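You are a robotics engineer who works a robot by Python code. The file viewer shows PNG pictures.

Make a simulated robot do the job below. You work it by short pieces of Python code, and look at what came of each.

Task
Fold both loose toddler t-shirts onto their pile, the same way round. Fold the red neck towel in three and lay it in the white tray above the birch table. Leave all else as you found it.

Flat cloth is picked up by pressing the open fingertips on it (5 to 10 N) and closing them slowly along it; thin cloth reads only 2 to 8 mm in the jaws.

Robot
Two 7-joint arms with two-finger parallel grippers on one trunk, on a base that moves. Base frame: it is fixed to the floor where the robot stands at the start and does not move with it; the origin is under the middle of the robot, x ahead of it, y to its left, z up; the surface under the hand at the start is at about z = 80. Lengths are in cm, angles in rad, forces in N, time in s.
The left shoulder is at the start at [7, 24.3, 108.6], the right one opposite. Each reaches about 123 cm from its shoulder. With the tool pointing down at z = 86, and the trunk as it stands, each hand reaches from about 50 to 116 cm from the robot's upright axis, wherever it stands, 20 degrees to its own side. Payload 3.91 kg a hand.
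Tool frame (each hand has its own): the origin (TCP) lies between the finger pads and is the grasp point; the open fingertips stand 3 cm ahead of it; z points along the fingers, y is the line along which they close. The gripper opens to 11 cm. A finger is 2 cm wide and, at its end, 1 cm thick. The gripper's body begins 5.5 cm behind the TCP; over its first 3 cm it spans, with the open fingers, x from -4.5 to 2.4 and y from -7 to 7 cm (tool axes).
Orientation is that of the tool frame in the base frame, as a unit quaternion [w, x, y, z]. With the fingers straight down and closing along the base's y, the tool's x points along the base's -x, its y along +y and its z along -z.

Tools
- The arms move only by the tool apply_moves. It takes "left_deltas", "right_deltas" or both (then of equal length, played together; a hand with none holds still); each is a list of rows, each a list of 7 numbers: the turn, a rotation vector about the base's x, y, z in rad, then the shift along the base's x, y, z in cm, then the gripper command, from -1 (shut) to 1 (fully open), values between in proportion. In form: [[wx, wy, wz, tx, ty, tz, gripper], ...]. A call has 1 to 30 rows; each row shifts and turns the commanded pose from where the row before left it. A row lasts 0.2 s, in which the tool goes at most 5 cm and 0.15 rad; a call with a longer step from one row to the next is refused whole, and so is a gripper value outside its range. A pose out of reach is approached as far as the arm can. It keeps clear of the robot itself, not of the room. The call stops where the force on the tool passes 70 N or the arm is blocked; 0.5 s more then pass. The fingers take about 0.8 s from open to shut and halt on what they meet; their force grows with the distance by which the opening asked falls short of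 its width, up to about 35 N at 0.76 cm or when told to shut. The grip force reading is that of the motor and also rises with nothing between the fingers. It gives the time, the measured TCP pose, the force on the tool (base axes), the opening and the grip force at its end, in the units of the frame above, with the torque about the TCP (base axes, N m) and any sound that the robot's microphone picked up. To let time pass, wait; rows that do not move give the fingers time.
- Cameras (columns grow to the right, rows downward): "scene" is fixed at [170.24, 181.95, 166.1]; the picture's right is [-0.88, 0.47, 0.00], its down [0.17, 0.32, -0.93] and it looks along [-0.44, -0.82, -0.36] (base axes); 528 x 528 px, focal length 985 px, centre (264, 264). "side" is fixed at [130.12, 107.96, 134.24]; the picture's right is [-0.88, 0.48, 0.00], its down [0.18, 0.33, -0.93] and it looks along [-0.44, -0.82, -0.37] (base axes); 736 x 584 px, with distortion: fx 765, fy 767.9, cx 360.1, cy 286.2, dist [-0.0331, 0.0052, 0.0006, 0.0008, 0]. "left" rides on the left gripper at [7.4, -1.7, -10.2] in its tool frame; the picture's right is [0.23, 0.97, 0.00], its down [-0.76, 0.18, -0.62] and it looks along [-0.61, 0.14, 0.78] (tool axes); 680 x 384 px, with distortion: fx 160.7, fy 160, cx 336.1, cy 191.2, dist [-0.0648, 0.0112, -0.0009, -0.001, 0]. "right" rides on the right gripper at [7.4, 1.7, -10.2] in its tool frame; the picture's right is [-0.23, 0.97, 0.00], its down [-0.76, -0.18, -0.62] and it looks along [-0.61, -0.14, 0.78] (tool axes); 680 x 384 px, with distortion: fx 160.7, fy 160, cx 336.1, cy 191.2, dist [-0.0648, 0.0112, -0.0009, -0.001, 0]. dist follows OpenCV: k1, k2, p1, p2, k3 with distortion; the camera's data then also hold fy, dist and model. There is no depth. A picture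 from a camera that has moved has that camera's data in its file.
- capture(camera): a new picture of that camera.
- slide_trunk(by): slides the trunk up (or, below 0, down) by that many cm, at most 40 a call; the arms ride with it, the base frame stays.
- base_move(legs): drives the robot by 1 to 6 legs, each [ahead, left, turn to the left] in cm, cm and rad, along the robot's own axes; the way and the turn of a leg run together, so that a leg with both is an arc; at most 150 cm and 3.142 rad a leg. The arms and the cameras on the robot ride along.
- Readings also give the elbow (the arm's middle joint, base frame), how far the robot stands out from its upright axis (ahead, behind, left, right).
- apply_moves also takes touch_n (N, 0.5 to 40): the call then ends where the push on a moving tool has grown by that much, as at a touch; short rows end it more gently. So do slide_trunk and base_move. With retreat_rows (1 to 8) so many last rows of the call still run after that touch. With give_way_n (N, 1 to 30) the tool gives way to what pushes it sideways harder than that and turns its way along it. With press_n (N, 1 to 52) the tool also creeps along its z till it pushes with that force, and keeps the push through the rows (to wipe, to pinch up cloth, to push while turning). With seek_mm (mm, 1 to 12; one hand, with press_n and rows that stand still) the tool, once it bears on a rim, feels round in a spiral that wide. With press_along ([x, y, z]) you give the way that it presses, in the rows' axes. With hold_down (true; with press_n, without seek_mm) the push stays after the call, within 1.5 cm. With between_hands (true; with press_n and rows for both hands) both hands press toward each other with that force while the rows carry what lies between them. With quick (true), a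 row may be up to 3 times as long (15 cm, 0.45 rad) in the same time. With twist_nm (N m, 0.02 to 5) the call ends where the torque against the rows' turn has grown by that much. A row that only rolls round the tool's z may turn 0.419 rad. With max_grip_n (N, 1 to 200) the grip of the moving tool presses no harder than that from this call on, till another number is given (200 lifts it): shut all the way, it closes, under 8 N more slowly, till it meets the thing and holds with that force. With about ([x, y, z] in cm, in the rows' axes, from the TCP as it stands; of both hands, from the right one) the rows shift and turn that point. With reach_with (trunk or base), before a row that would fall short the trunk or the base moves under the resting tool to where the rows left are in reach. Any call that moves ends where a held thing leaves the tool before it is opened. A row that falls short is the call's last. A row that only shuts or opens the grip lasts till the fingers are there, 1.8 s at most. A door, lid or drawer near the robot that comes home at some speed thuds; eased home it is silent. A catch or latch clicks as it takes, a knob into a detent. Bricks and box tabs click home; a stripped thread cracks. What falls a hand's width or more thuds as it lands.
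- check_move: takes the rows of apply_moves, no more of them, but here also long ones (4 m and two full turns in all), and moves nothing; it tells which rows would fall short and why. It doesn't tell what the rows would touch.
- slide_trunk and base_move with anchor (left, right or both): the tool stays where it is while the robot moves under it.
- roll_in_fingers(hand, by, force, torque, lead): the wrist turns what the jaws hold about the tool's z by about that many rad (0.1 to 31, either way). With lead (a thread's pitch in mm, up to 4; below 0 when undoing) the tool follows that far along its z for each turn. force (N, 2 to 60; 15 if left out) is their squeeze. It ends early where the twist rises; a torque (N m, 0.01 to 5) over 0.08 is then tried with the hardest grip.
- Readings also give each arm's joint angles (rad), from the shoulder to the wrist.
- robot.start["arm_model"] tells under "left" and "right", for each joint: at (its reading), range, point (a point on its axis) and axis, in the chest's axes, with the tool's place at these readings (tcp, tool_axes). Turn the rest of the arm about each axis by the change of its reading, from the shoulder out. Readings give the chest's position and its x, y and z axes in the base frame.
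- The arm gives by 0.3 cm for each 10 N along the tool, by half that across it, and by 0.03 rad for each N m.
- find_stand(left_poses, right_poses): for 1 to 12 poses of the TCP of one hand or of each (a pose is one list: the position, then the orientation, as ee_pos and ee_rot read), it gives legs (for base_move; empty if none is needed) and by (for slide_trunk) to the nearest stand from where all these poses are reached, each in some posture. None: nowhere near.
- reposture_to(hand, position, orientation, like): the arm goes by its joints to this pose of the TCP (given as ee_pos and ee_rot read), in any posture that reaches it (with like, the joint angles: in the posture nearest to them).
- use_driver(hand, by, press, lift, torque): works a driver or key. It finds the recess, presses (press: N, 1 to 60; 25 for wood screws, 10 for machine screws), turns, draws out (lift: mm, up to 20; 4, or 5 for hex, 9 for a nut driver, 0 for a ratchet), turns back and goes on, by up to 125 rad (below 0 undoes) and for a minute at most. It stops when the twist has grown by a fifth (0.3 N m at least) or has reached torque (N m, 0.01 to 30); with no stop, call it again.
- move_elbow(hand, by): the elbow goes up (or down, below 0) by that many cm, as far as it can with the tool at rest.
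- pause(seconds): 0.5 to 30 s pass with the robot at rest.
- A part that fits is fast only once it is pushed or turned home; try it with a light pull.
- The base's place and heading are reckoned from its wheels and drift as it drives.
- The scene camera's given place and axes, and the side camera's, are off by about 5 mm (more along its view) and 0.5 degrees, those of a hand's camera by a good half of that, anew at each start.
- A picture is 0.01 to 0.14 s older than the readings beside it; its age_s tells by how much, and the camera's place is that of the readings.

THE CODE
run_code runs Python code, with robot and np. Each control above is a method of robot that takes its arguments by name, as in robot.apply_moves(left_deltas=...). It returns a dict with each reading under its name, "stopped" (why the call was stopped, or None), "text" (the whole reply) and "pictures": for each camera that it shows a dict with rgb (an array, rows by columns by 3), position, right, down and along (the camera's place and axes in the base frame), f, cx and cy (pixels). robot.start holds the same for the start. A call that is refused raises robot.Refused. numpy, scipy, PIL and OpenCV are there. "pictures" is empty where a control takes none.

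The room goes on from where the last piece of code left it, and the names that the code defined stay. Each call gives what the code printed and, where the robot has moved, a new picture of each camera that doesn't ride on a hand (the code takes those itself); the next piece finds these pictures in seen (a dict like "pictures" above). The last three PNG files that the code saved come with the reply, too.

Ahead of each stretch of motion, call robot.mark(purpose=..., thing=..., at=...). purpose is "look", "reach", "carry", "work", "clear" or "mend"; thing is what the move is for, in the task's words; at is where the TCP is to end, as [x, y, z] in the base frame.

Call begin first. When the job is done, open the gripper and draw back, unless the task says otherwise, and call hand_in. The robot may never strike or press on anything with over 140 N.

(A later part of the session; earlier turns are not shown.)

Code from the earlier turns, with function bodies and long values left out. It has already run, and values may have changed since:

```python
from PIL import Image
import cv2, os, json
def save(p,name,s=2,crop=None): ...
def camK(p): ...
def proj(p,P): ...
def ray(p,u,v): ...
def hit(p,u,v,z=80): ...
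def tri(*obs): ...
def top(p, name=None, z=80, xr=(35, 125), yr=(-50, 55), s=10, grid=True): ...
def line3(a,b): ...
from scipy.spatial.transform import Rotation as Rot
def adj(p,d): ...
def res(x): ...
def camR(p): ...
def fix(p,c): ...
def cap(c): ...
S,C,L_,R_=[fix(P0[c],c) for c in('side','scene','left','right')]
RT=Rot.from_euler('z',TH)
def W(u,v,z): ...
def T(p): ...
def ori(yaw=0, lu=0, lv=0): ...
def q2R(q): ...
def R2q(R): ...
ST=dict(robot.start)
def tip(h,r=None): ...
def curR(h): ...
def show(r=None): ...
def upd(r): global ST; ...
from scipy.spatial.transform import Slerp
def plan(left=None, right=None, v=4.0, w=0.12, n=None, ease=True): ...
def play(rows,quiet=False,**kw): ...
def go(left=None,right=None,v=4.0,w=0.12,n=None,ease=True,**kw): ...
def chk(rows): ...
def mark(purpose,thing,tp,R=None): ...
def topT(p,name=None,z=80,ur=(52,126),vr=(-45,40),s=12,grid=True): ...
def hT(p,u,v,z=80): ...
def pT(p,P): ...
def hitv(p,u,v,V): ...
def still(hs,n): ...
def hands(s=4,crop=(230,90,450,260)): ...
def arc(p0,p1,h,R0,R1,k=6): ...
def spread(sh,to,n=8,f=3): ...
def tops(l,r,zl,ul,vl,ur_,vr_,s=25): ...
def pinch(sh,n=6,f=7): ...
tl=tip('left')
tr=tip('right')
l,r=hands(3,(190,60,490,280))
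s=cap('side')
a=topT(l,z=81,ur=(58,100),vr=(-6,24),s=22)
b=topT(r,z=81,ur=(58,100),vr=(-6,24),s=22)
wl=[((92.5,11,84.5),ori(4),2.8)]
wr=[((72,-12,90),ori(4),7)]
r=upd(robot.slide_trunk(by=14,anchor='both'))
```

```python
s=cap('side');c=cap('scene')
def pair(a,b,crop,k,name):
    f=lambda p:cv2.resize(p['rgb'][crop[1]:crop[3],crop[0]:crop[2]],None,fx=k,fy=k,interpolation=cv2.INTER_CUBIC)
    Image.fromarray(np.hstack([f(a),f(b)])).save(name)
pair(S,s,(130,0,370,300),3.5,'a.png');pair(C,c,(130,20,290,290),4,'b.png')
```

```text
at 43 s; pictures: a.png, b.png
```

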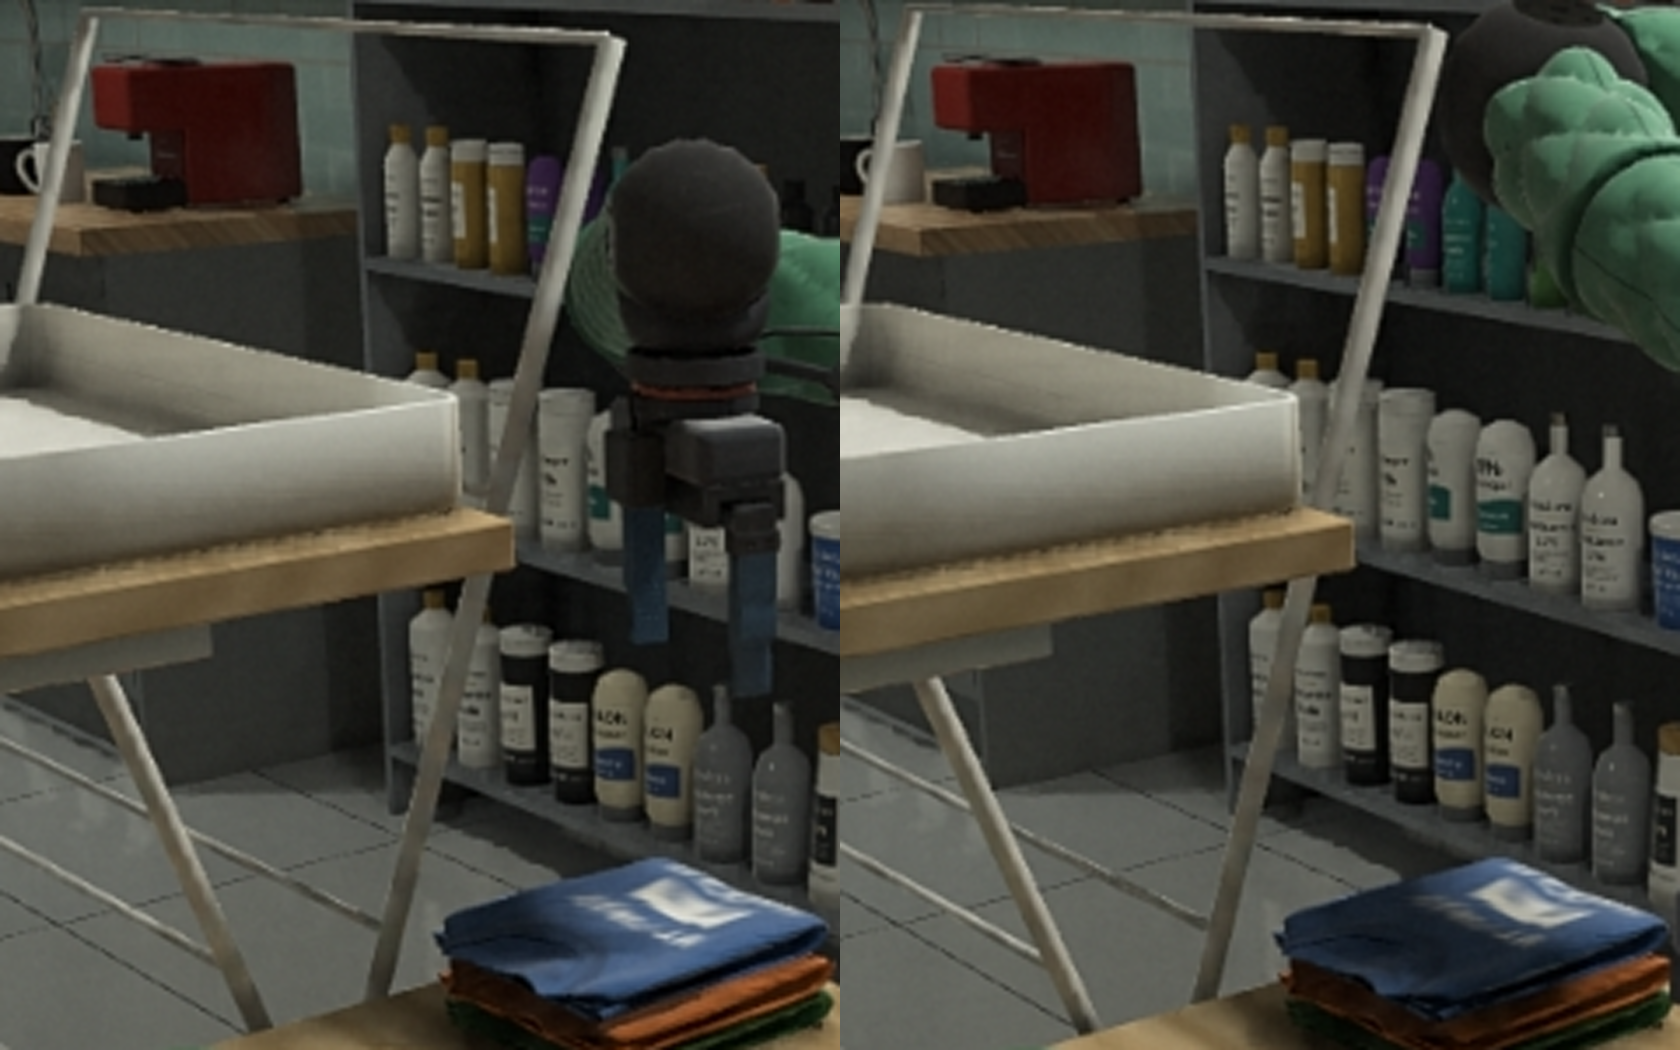

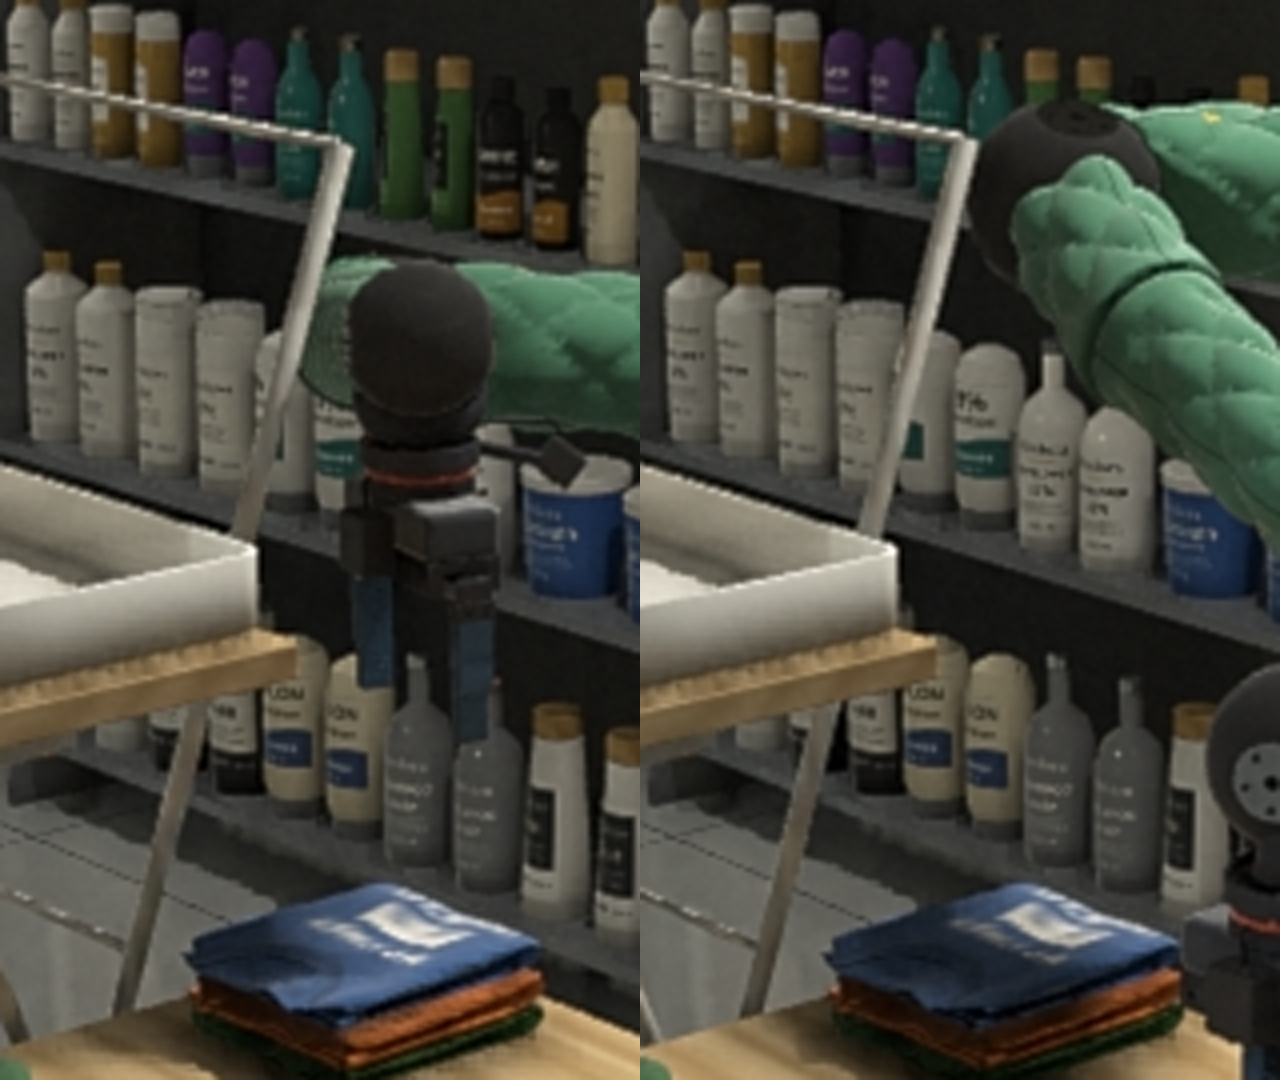

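```python
mark('mend','drying rack: take the right elbow off it',tip('right'))
r=upd(robot.move_elbow(hand='right',by=-16));show();print(r['text'][-400:])
s=cap('side');c=cap('scene')
pair(S,s,(130,0,370,300),3.5,'a.png')
```

```text
t 44.3 stopped None
  left tip [85.59 11.96 87.98] w 1.89 ff 0.0 F [ 0.02  0.1  -0.2 ] elb [ 56.64  52.86 119.5 ] q [ 1.5   0.89 -1.69  1.71  1.49 -1.4   1.09]
  right tip [63.    3.88 86.88] w 1.95 ff 0.1 F [-0.01  0.41 -0.4 ] elb [ 50.34 -44.91 109.8 ] q [ 1.33  0.23 -1.57  1.86 -1.82  1.58 -1.76]
t_joint angles: [1.328, 0.229, -1.571, 1.862, -1.824, 1.583, -1.765]
right_elbow: [58.9, -32.9, 109.8]
the right forearm leant on something, up to 14 N
trunk travel left (down, up): [-67.1, 26.9]
robot x, y, heading: [-0.34, 0.13, 0.001]
stands out: [87.0, 27.0, 73.0, 39.0]
chest position: [1.29, 0.37, 122.55]
chest axes: [[0.9999, -0.0002, -0.0105], [0.0001, 1.0, -0.003], [0.0105, 0.003, 0.9999]]
at 44 s; pictures: scene, side, a.png
```

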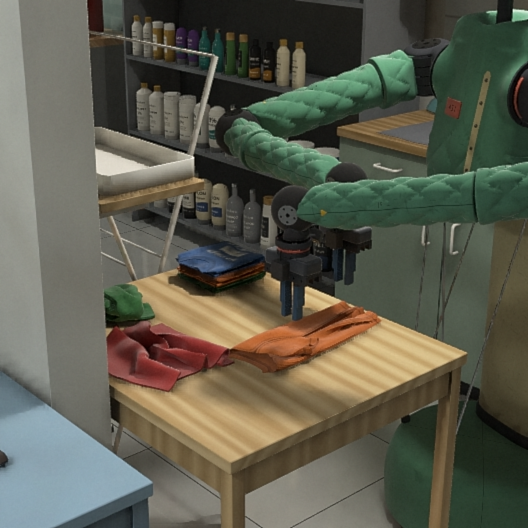

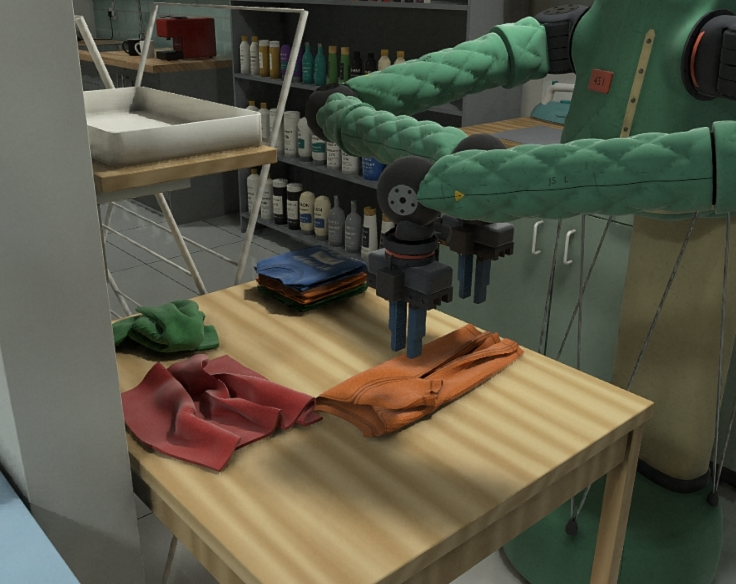

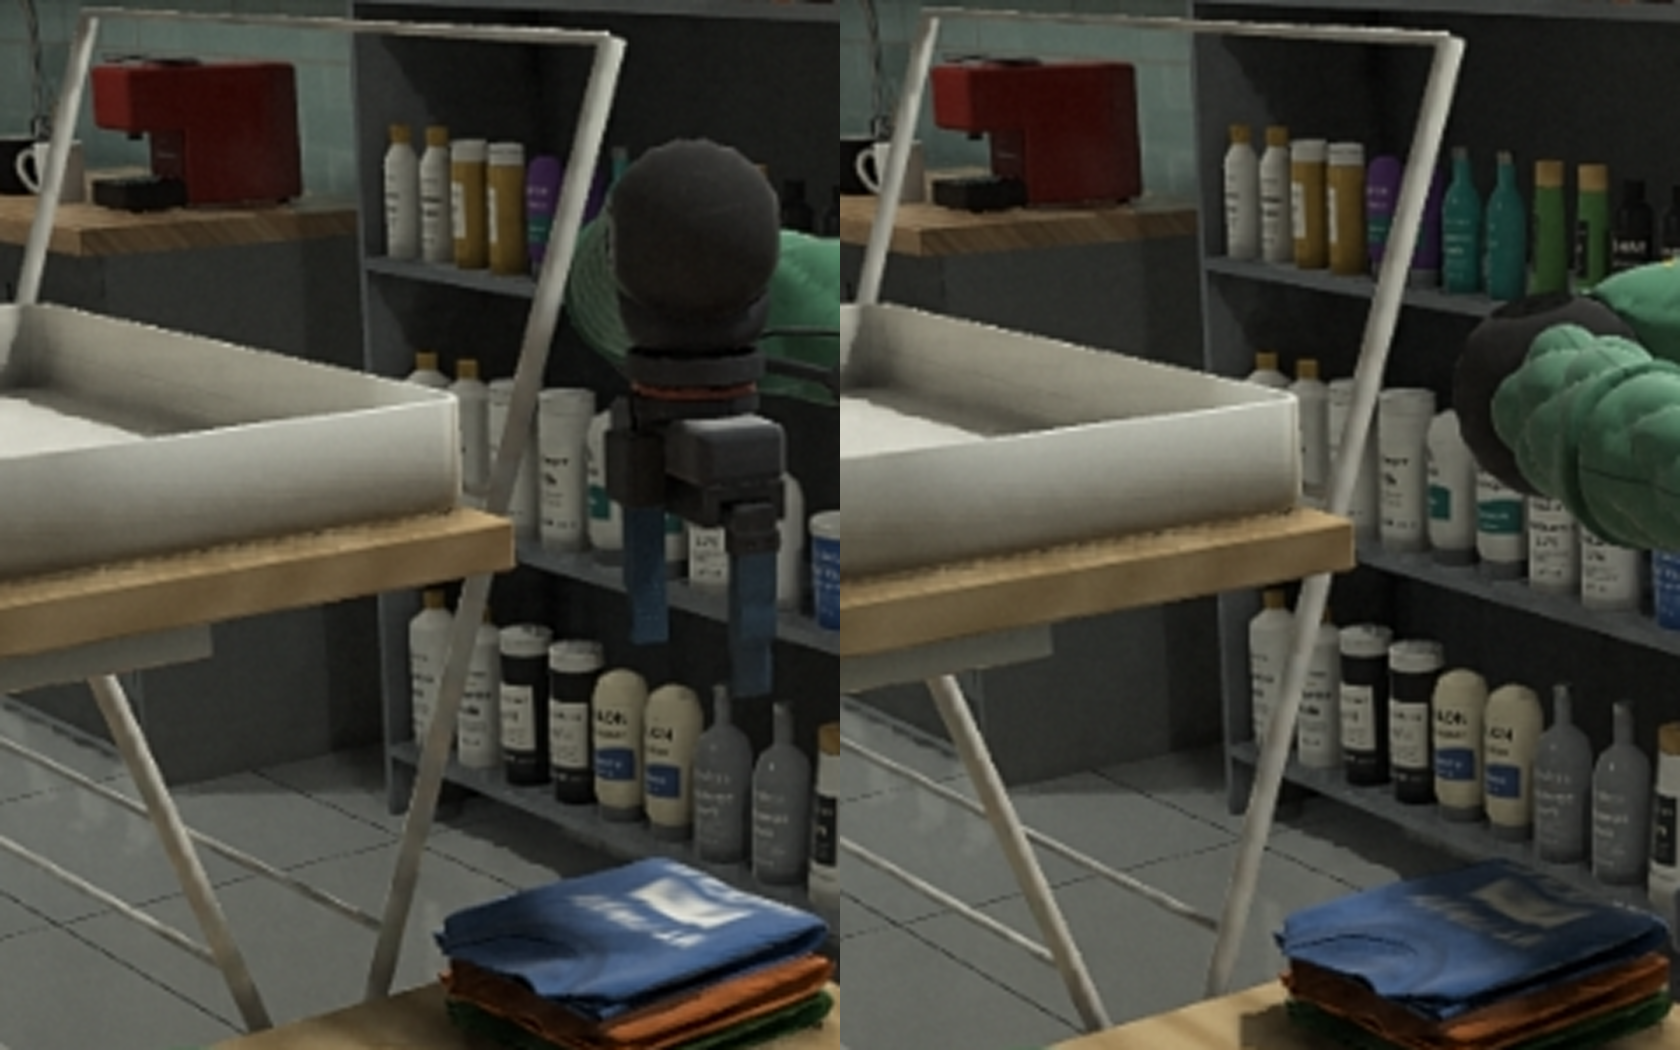

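```python
AM=robot.start['arm_model']
def fk(h,q,chest=None):
    m=AM[h];cp,ca=chest or (np.array(ST['chest position']),np.array(ST['chest axes']).T)
    R=ca.copy();t=cp.copy();pts=[];axs=[]
    for i in range(7):
        p=np.array(m['point'][i]);a=np.array(m['axis'][i]);a=a/np.linalg.norm(a)
        pts.append(R@p+t);axs.append(R@a)
        Ri=Rot.from_rotvec(a*(q[i]-m['at'][i])).as_matrix();t=t+R@(p-Ri@p);R=R@Ri
    return R@np.array(m['tcp'])+t,Rot.from_matrix(R@np.array(m['tool_axes']).T),np.array(pts),np.array(axs)
def ikstep(h,q,p,R,chest=None,it=6,Wt=np.ones(7)):
    rg=np.array(AM[h]['range'])
    for _ in range(it):
        tc,Rc,pts,ax=fk(h,q,chest);e=np.r_[(p-tc)/100,(R*Rc.inv()).as_rotvec()]
        J=np.r_[np.cross(ax,(tc-pts)/100).T,ax.T]
        q=np.clip(q+(Wt[:,None]*J.T)@np.linalg.solve((J*Wt)@J.T+1e-5*np.eye(6),e),rg[:,0]+.02,rg[:,1]-.02)
    return q
def track(h,q,wps,chest=None,Wt=np.ones(7)):
    tc,Rc,_,_=fk(h,q,chest)
    for tp,R in wps:
        p=W(*tp)-R.apply([0,0,3]);sl=Slerp([0,1],Rot.concatenate([Rc,R]))
        for f in np.linspace(0,1,15)[1:]: q=ikstep(h,q,tc+(p-tc)*f,sl(f),chest,2,Wt)
        tc,Rc=p,R
    return q
ch=(np.array([0.95,0.3,108.6]),np.array(robot.start['chest axes']).T)
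H={'right':[([1.606,0.768,-1.372,1.963,-1.468,1.765,-1.927],[((63,21.2,83),ori())],[1.5,-0.08,-1.56,1.66,-1.65,1.59,-1.62]),
([1.47,-0.06,-1.59,1.67,-1.68,1.56,-1.63],[((62.9,16,81.1),ori(0,0,-36))],[1.25,0.23,-1.41,1.89,-1.74,1.13,-1.77]),
([1.25,0.23,-1.41,1.89,-1.74,1.13,-1.77],[((62.9,6.5,86),ori())],[1.54,0.18,-1.53,1.87,-1.61,1.61,-1.68]),
([1.48,0.34,-1.58,1.94,-1.68,1.57,-1.8],[((63,4.3,81.1),ori(2,0,45))],[1.87,-0.19,-2.06,1.65,-1.36,1.81,-1.69]),
([1.87,-0.19,-2.06,1.65,-1.36,1.81,-1.69],[((63,4,87),ori(2))],[1.79,0.21,-1.77,1.89,-1.42,1.35,-1.75])],
'left':[([1.717,1.23,-1.506,2.173,1.721,-1.705,0.956],[((85.8,28,83),ori())],[1.55,1.12,-1.59,1.74,1.55,-1.52,0.84]),
([1.51,1.09,-1.59,1.73,1.52,-1.5,0.87],[((85.8,10.2,81.4),ori(0,0,-36))],[1.74,0.61,-1.97,1.62,1.45,-1.84,1.18]),
([1.6,0.57,-1.71,1.56,1.59,-1.44,1.23],[((85.6,13.1,82),ori(2,0,45))],[1.31,1.11,-1.42,1.72,2.06,-0.98,0.64])]}
for h in H:
    for q0,wp,q1 in H[h]:
        q=track(h,np.array(q0),wp,ch);print(h,q,np.array(q1),T(fk(h,q,ch)[2][3]),T(fk(h,np.array(q1),ch)[2][3]))
```

```text
right [ 1.48 -0.09 -1.55  1.63 -1.66  1.6  -1.65] [ 1.5  -0.08 -1.56  1.66 -1.65  1.59 -1.62] [ 55.49 -28.27 103.76] [ 55.55 -28.85 104.92]
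right [ 1.24  0.23 -1.41  1.86 -1.73  1.12 -1.8 ] [ 1.25  0.23 -1.41  1.89 -1.74  1.13 -1.77] [ 49.24 -44.54  91.65] [ 49.43 -44.68  92.37]
right [ 1.53  0.18 -1.54  1.84 -1.61  1.61 -1.7 ] [ 1.54  0.18 -1.53  1.87 -1.61  1.61 -1.68] [ 52.88 -42.51 106.37] [ 52.86 -42.65 107.16]
right [ 1.66 -0.12 -1.88  1.62 -1.55  1.99 -1.69] [ 1.87 -0.19 -2.06  1.65 -1.36  1.81 -1.69] [ 55.65 -27.07 112.42] [ 53.98 -22.96 122.47]
right [ 1.79  0.2  -1.79  1.87 -1.41  1.35 -1.77] [ 1.79  0.21 -1.77  1.89 -1.42  1.35 -1.75] [ 51.4  -43.54 119.5 ] [ 51.2  -44.   119.62]
left [ 1.55  1.11 -1.61  1.71  1.55 -1.51  0.82] [ 1.55  1.12 -1.59  1.74  1.55 -1.52  0.84] [ 49.11  61.93 107.91] [ 48.64  62.37 108.04]
left [ 1.59  0.64 -1.78  1.59  1.33 -1.95  1.14] [ 1.74  0.61 -1.97  1.62  1.45 -1.84  1.18] [ 63.09  40.83 108.81] [ 63.06  39.82 115.05]
left [ 1.3   1.1  -1.42  1.69  2.07 -0.97  0.62] [ 1.31  1.11 -1.42  1.72  2.06 -0.98  0.64] [ 48.46  61.95 101.8 ] [ 48.25  62.2  102.16]
at 44 s; pictures: none, as the robot has not moved
```

```python
def hitu(p,u,v,U):
    d=T(ray(p,u,v));o=T(p['position']);return o+d*(U-o[0])/d[0]
print('wall edge',hitu(S,110,300,121.5),hitu(C,103,300,121.5),T(tri((S,110,300),(C,99,243))[0]))
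def ikstep(h,q,p,R,chest=None,it=2,Wt=None):
    rg=np.array(AM[h]['range']);lo=rg[:,0]+.19;hi=rg[:,1]-.19
    for _ in range(it):
        tc,Rc,pts,ax=fk(h,q,chest);e=np.r_[(p-tc)/100,(R*Rc.inv()).as_rotvec()]
        J=np.r_[np.cross(ax,(tc-pts)/100).T,ax.T]
        Ji=J.T@np.linalg.inv(J@J.T+1e-5*np.eye(6));q=q+Ji@e
        n=np.linalg.svd(J)[2][-1];ex=np.clip(q,lo,hi)-q;m=ex!=0
        if m.any(): q=q+n*np.clip((n[m]@ex[m])/(n[m]@n[m]+.01),-.05,.05)
        q=np.clip(q,rg[:,0],rg[:,1])
    return q
def seg(a,b,n=14): return np.array(a)+np.outer(np.linspace(0,1,n),np.array(b)-np.array(a))
RACK=np.r_[seg((59.4,-44,128.5),(80,-44,69.5),40),seg((59.4,-44,128.5),(59.4,-110,128.5),40),seg((102.6,-44,128.4),(84.6,-44,78),30)]
BOX={'shelf':((97,-39,110.3),(121,.5,118.8)),'wall':((121.3,-60,0),(135,14,250)),'pile':((62.5,-36.5,80),(80,-21,85.5)),'table':((58.5,-40.3,70),(120.5,34.4,80))}
def body(h,q,chest=None):
    tc,R,pts,_=fk(h,q,chest);M=R.as_matrix();sg=-1 if h=='left' else 1
    P=[(x_,6.5,'upper') for x_ in seg(pts[1],pts[3])]+[(x_,5.5,'fore') for x_ in seg(pts[3],pts[5])]+[(pts[5],6,'wrist'),(pts[6],4.8,'wrist')]
    for a in (-3.2,1.4):
        for b in ((-6,0,6) if a>0 else (-2,2)):
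            for c_ in(-6.5,-10): P.append((tc+M@[a,b,c_],1.2,'body'))
    for b in(-6,6): P.append((tc+M@[-1.5,b,-6.5],1.2,'body'))
    P.append((tc+M@[8.2,1.7*sg,-11.3],2.2,'cam'))
    return RT.inv().apply(np.array([a[0] for a in P])),np.array([a[1] for a in P]),[a[2] for a in P]
def sim(rows,verbose=True,q0=None,chest=None):
    q={h:np.array(ST[h+'_joint angles']) for h in('left','right')} if q0 is None else dict(q0)
    pose={h:list(fk(h,q[h],chest)[:2]) for h in q};N=len(next(iter(rows.values())));mn={}
    def rec(k,v,i,nm=''):
        if k not in mn or v<mn[k][0]: mn[k]=(round(float(v),2),i,nm)
    for i in range(N):
        B={}
        for h in q:
            if h+'_deltas' in rows:
                x_=rows[h+'_deltas'][i];pose[h]=[pose[h][0]+x_[3:6],Rot.from_rotvec(x_[:3])*pose[h][1]]
                q[h]=ikstep(h,q[h],*pose[h],chest,3)
                rg=np.array(AM[h]['range']);mg=np.minimum(q[h]-rg[:,0],rg[:,1]-q[h]);rec(h+' joint',mg.min(),i,int(mg.argmin())+1)
            P,rad,nm=B[h]=body(h,q[h],chest)
            d=np.linalg.norm(P[:,None]-RACK,axis=2).min(1)-rad-1;rec(h+' rack',d.min(),i,nm[d.argmin()])
            for k,(lo,hi) in BOX.items():
                d=np.linalg.norm(P-np.clip(P,lo,hi),axis=1)-rad;rec(h+' '+k,d.min(),i,nm[d.argmin()])
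        d=np.linalg.norm(B['left'][0][:,None]-B['right'][0],axis=2)-B['left'][1][:,None]-B['right'][1];j=np.unravel_index(d.argmin(),d.shape);rec('arms',d.min(),i,B['left'][2][j[0]]+'/'+B['right'][2][j[1]])
    if verbose:
        print(N,'rows; tight:',{k:v for k,v in mn.items() if v[0]<(.3 if 'joint' in k else 7)})
        for h in q: print('   ',h,'elbow',T(fk(h,q[h],chest)[2][3]),q[h])
    return q
for sg in (1,-1):
    A=wl+[((93.3,11,80.2),None,0)]+arc((93.3,11,80.2),(63.7,8.2,83.8),11,ori(4),ori(4,-70))
    Rr=[((70,-10,88),ori(4),7)]*5+[((76,-8,86),ori(4),7)]*3
    A+=[((56,7.4,83),ori(4+90*sg,-65),6),((58,7.4,81),None,0),(None,None,None)];Rr+=[((81,7,85),None,7),((81,8,80.5),None,7),((71,8,80.5),None,7)]
    sim(plan(left=A,right=Rr))
    A+=[(None,None,None),(None,None,None),((66,0,104),ori(60*sg,-20),0),((72,-20,106),ori(-40*sg),0),((70,-29,101),ori(-90*sg,10),0),((76,-29,88),ori(-90*sg,50),0)]
    Rr+=[((70,-5,92),None,None),((48,-30,92),None,None)]+[(None,None,None)]*4
    rows=plan(left=A,right=Rr);sim(rows);chk(rows)
```

```text
wall edge [121.5    2.85 102.04] [121.5    1.61  97.78] [123.89   7.01 107.29]
41 rows; tight: {'left joint': (0.02, 34, 4), 'left shelf': (6.18, 4, 'wrist'), 'left table': (6.74, 18, 'body'), 'right rack': (4.27, 14, 'fore'), 'arms': (4.34, 13, 'body/body')}
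    left elbow [21.95 53.4  79.21] [-0.    0.69 -0.78  2.44 -0.58 -1.46  2.81]
    right elbow [ 52.2  -38.5  107.38] [ 1.29  0.11 -1.61  1.59 -1.86  1.5  -1.94]
100 rows; tight: {'left joint': (0.0, 58, 4), 'left shelf': (2.26, 98, 'wrist'), 'left pile': (6.8, 99, 'body'), 'left table': (6.75, 18, 'body'), 'right joint': (0.14, 55, 4), 'right rack': (4.27, 14, 'fore'), 'arms': (4.42, 13, 'body/body')}
    left elbow [ 64.71  12.   112.21] [ 1.38  0.09 -1.64  0.91  2.24 -1.82 -0.48]
    right elbow [ 23.87 -74.24 116.34] [ 1.37  0.99 -1.55  2.37 -1.76  1.55 -2.05]
100 rows: every row is in reach
41 rows; tight: {'left joint': (0.01, 32, 4), 'left shelf': (6.18, 4, 'wrist'), 'left table': (6.74, 18, 'body'), 'right rack': (4.27, 14, 'fore'), 'arms': (4.34, 13, 'body/body')}
    left elbow [47.76 55.88 98.79] [ 0.87  0.91 -1.74  2.44 -0.37 -1.76  0.27]
    right elbow [ 52.2  -38.5  107.38] [ 1.29  0.11 -1.61  1.59 -1.86  1.5  -1.94]
99 rows; tight: {'left joint': (0.0, 90, 7), 'left rack': (4.5, 98, 'cam'), 'left shelf': (2.27, 97, 'wrist'), 'left pile': (6.78, 98, 'body'), 'left table': (6.82, 18, 'body'), 'right joint': (0.14, 55, 4), 'right rack': (4.27, 14, 'fore'), 'arms': (4.48, 13, 'body/body')}
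    left elbow [ 64.82  11.52 113.34] [ 1.41  0.08 -1.7   0.91  2.28 -1.82  2.64]
    right elbow [ 23.87 -74.24 116.33] [ 1.37  0.99 -1.55  2.37 -1.76  1.55 -2.05]
99 rows: every row is in reach
at 44 s; pictures: scene, side
```

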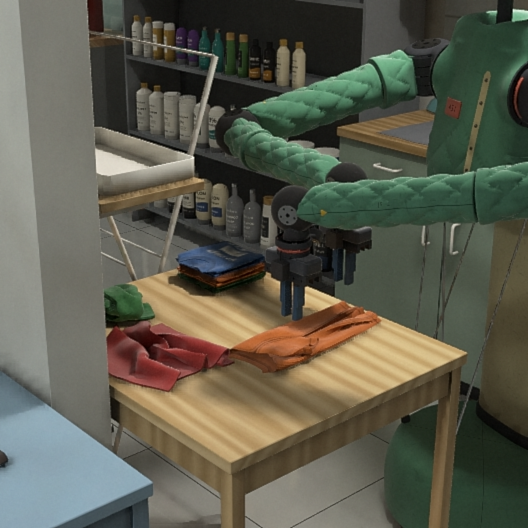

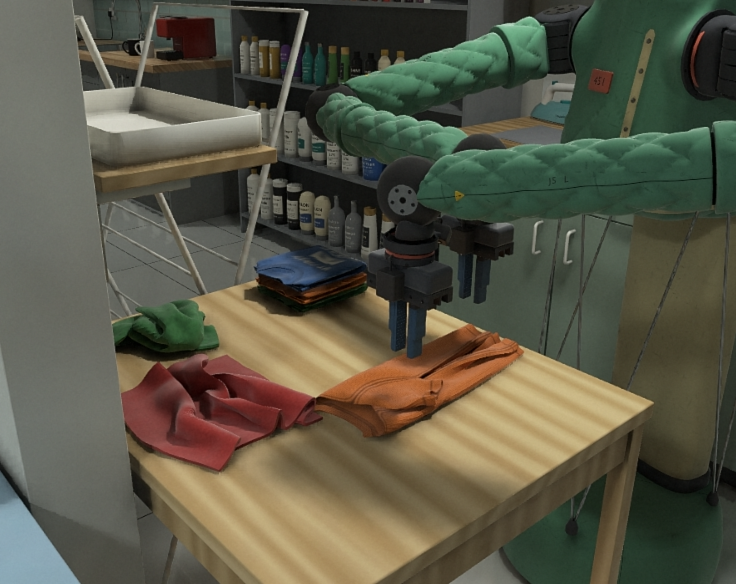

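```python
def ikstep(h,q,p,R,chest=None,it=2,Wt=None):
    rg=np.array(AM[h]['range']);lo=rg[:,0]+.19;hi=rg[:,1]-.19;lo[3]=0;hi[3]=3
    for _ in range(it):
        tc,Rc,pts,ax=fk(h,q,chest);e=np.r_[(p-tc)/100,(R*Rc.inv()).as_rotvec()]
        J=np.r_[np.cross(ax,(tc-pts)/100).T,ax.T]
        Ji=J.T@np.linalg.inv(J@J.T+1e-5*np.eye(6));q=q+Ji@e
        n=np.linalg.svd(J)[2][-1];ex=np.clip(q,lo,hi)-q;m=ex!=0
        if m.any(): q=q+n*np.clip((n[m]@ex[m])/(n[m]@n[m]+.01),-.05,.05)
        q=np.clip(q,rg[:,0],rg[:,1])
    return q
_show=show
def show(r=None):
    _show(r);t=(r or ST)['text']
    for ln in t.split('\n'):
        if any(w in ln for w in('leant','sound','short','left the','thud','touch','slip')): print('  !!',ln)
mark('reach','orange t-shirt, collar',(92.8,11,83.5))
rows=plan(left=[((92.8,11,83.5),ori(4),2.8)],right=[((69,-11,88),ori(4),7)]);sim(rows);play(rows)
l=cap('left');topT(l,'a.png',z=80.3,ur=(82,102),vr=(0,22),s=40);save(l,'l.png',5,(250,110,430,240))
s=cap('side');save(s,'s.png',8,(300,370,420,450))
```

```text
6 rows; tight: {'left shelf': (6.32, 5, 'wrist'), 'right rack': (5.37, 5, 'fore')}
    left elbow [ 59.94  47.93 117.15] [ 1.45  0.78 -1.7   1.48  1.5  -1.35  1.  ]
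    right elbow [ 45.5  -55.57 112.11] [ 1.36  0.45 -1.55  1.85 -1.78  1.55 -2.04]
t 46.9 stopped None
  left tip [92.79 11.08 83.46] w 2.88 ff 0.1 F [-0.02 -0.1   0.  ] elb [ 59.53  47.91 117.3 ] q [ 1.45  0.78 -1.7   1.48  1.5  -1.35  1.  ]
  right tip [ 68.95 -10.85  88.05] w 7.05 ff 0.1 F [-0.1   0.02  0.3 ] elb [ 45.33 -55.48 112.3 ] q [ 1.36  0.45 -1.55  1.84 -1.77  1.55 -2.03]
at 47 s; pictures: scene, side, a.png, l.png, s.png
```

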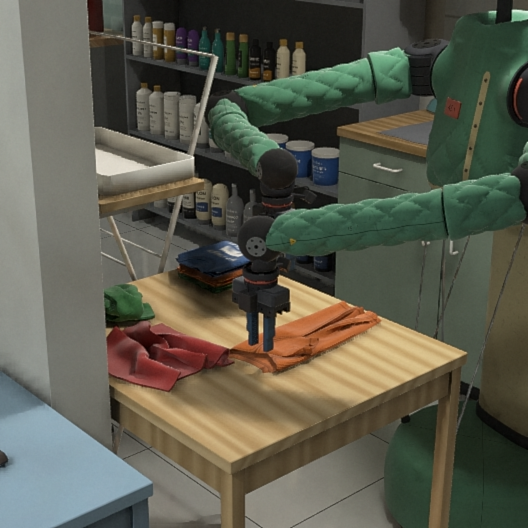

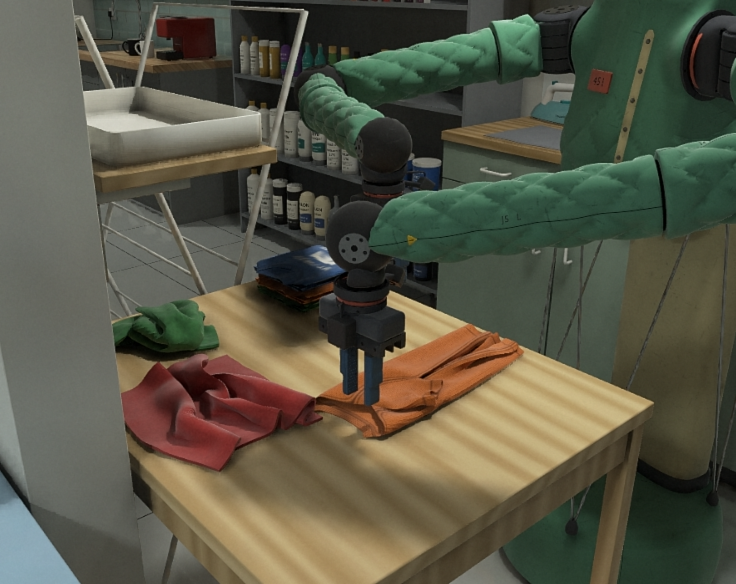

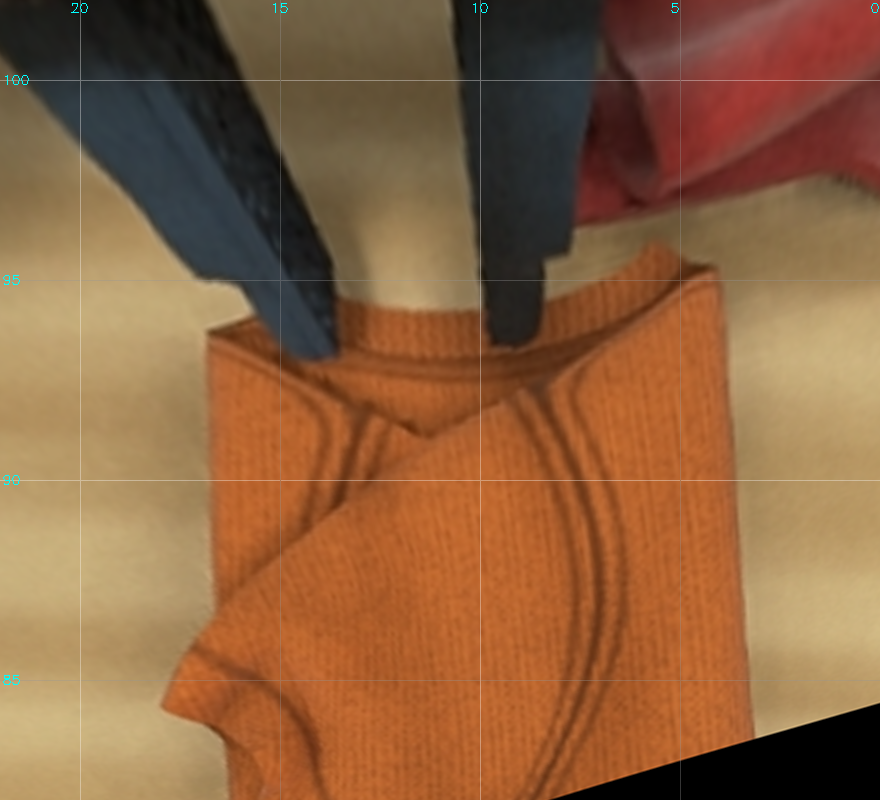

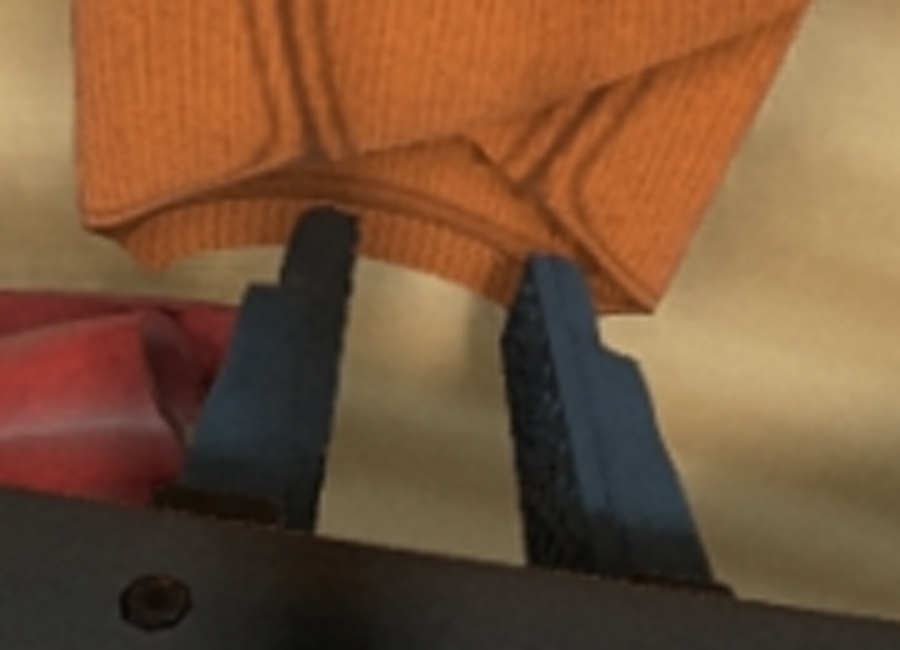

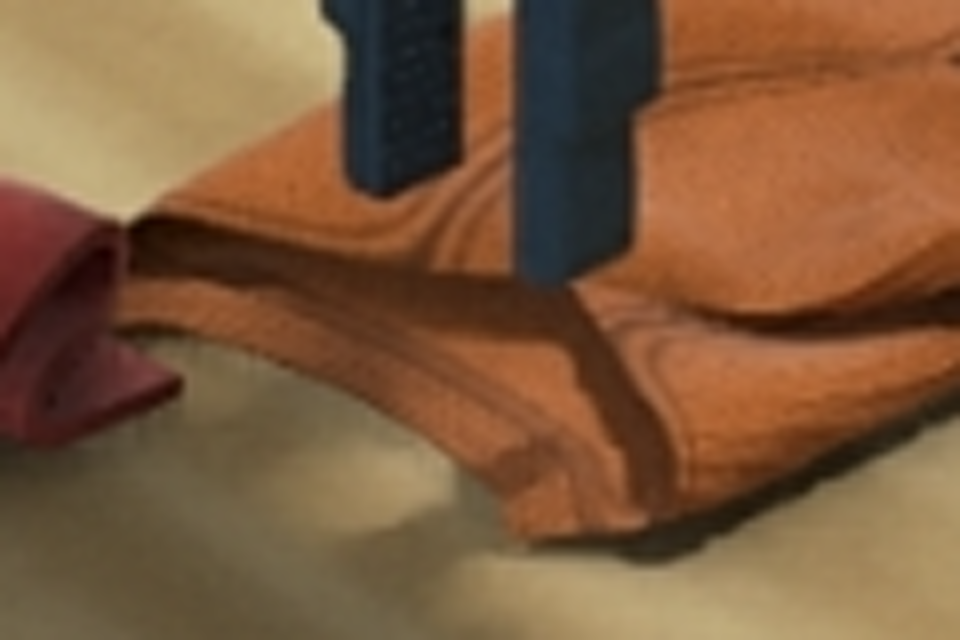

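```python
mark('reach','orange t-shirt, collar',(93.3,10.5,80.1))
go(left=[((93.3,10.5,80.5),ori(4),2.8)],n=4)
play(still(['left'],3),press_n=7)
pinch({'left':(-.1,0,0)})
l=cap('left');save(l,'l.png',5,(250,110,430,240))
s=cap('side');save(s,'s.png',8,(300,370,420,450))
```

```text
t 48.4 stopped None
  left tip [93.25 10.47 80.52] w 2.58 ff 0.0 F [ 0.08 -0.12  0.  ] elb [ 59.9  46.8 115.8] q [ 1.42  0.76 -1.7   1.44  1.48 -1.33  0.99]
  right tip [ 68.95 -10.86  88.05] w 7.05 ff 0.0 F [-0.12 -0.08  0.3 ] elb [ 45.33 -55.48 112.3 ] q [ 1.36  0.45 -1.55  1.84 -1.77  1.55 -2.03]
t 49.7 stopped None
  left tip [93.26 10.55 80.16] w 2.58 ff 0.4 F [-0.6   0.54  9.5 ] elb [ 59.88  46.7  115.5 ] q [ 1.41  0.76 -1.69  1.44  1.47 -1.32  0.99]
  right tip [ 69.02 -10.8   88.03] w 7.05 ff 0.2 F [-0.17  0.14  0.1 ] elb [ 45.35 -55.38 112.3 ] q [ 1.36  0.45 -1.55  1.84 -1.77  1.55 -2.03]
t 52.9 stopped None
  left tip [93.25 10.54 80.16] w 0.21 ff 34.2 F [-1.19  0.16  7.  ] elb [ 59.88  46.7  115.5 ] q [ 1.41  0.75 -1.69  1.44  1.48 -1.33  0.99]
  right tip [ 69.01 -10.81  88.06] w 7.05 ff 0.0 F [0.02 0.1  0.  ] elb [ 45.35 -55.38 112.3 ] q [ 1.36  0.45 -1.55  1.84 -1.77  1.55 -2.03]
at 53 s; pictures: scene, side, l.png, s.png
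```

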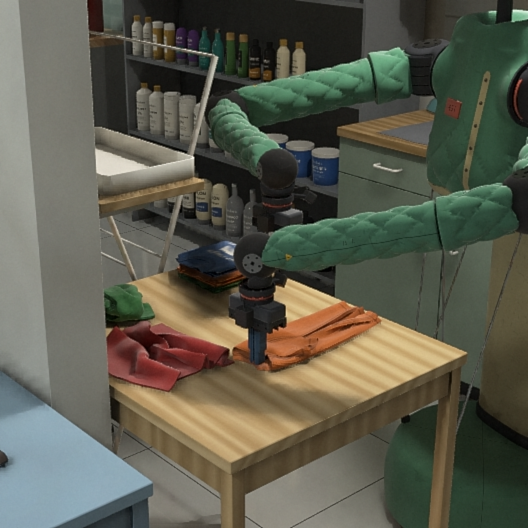

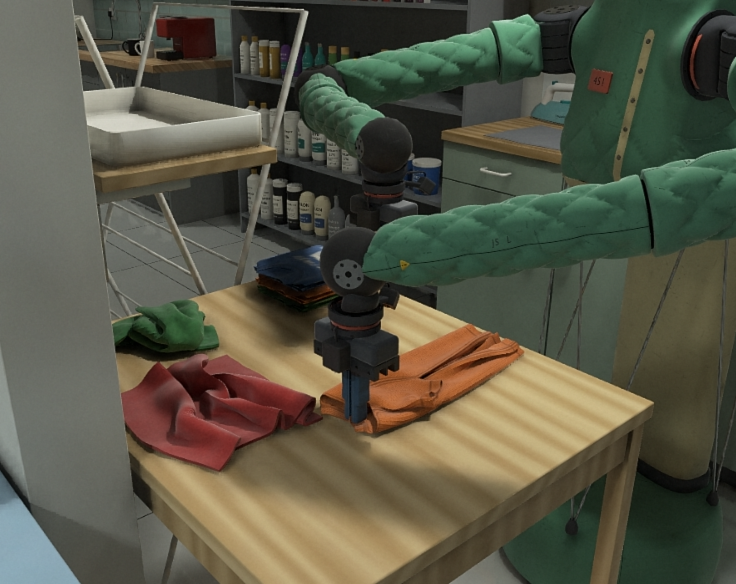

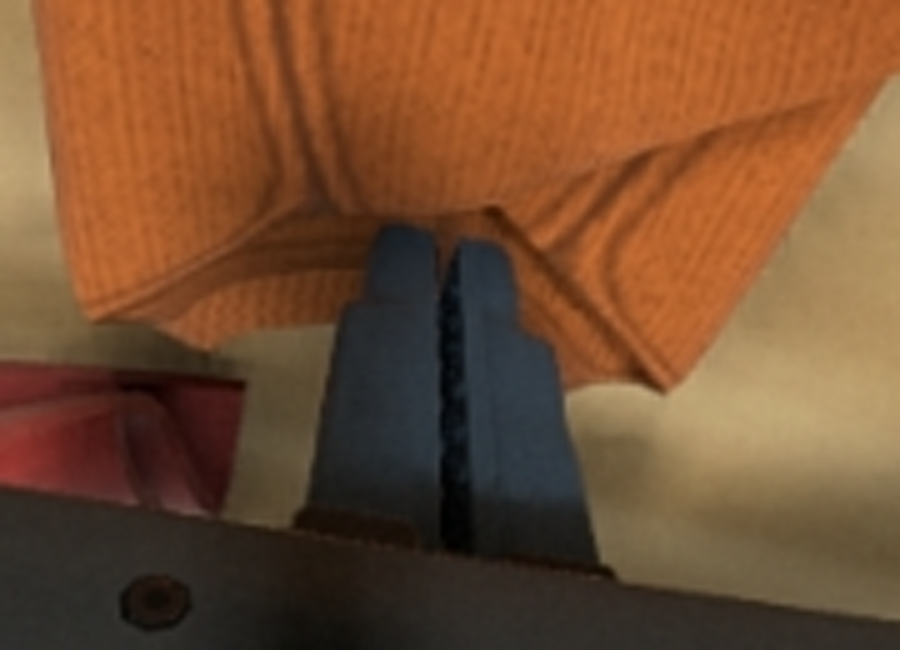

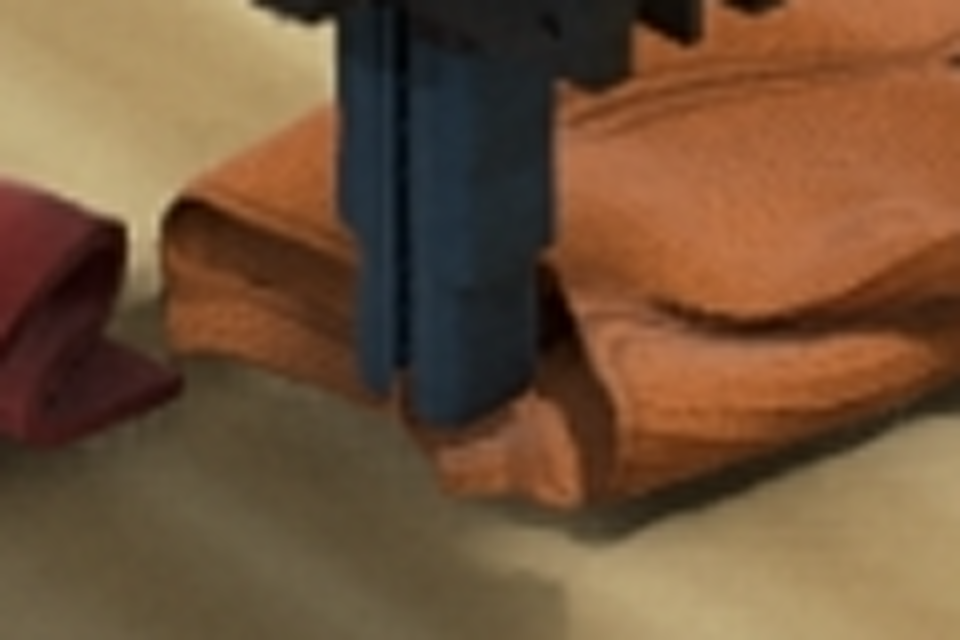

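```python
A=arc(tip('left'),(63.7,7.8,83.8),11.5,ori(4),ori(4,-70),k=8)
mark('work','orange t-shirt, fold in half',(63.7,7.8,83.8),ori(4,-70))
rows=plan(left=A,v=2.8);sim(rows);N=len(rows['left_deltas'])
play({'left_deltas':rows['left_deltas'][:N//2+1]});rest={'left_deltas':rows['left_deltas'][N//2+1:]}
l,r=hands(2.5,(140,20,540,330))
s=cap('side');save(s,'s.png',4,(280,240,620,470))
```

```text
16 rows; tight: {'left joint': (0.08, 12, 4), 'left table': (6.66, 15, 'body'), 'right rack': (5.3, 0, 'fore'), 'arms': (5.39, 9, 'body/body')}
    left elbow [ 54.31  53.54 108.53] [ 1.23  0.89 -2.03  2.39 -0.28 -1.76  2.02]
    right elbow [ 45.63 -55.48 112.19] [ 1.36  0.45 -1.55  1.84 -1.77  1.55 -2.03]
t 55.3 stopped None
  left tip [76.6   9.05 93.15] w 0.21 ff 35.2 F [ 0.   0.  -0.2] elb [ 53.    57.66 119.5 ] q [ 1.49  1.   -1.74  2.23  0.7  -1.38  1.66]
  right tip [ 69.05 -10.82  88.02] w 7.05 ff 0.1 F [0.38 0.33 0.1 ] elb [ 45.35 -55.38 112.3 ] q [ 1.36  0.45 -1.55  1.84 -1.77  1.55 -2.03]
at 56 s; pictures: scene, side, h.png, s.png
```

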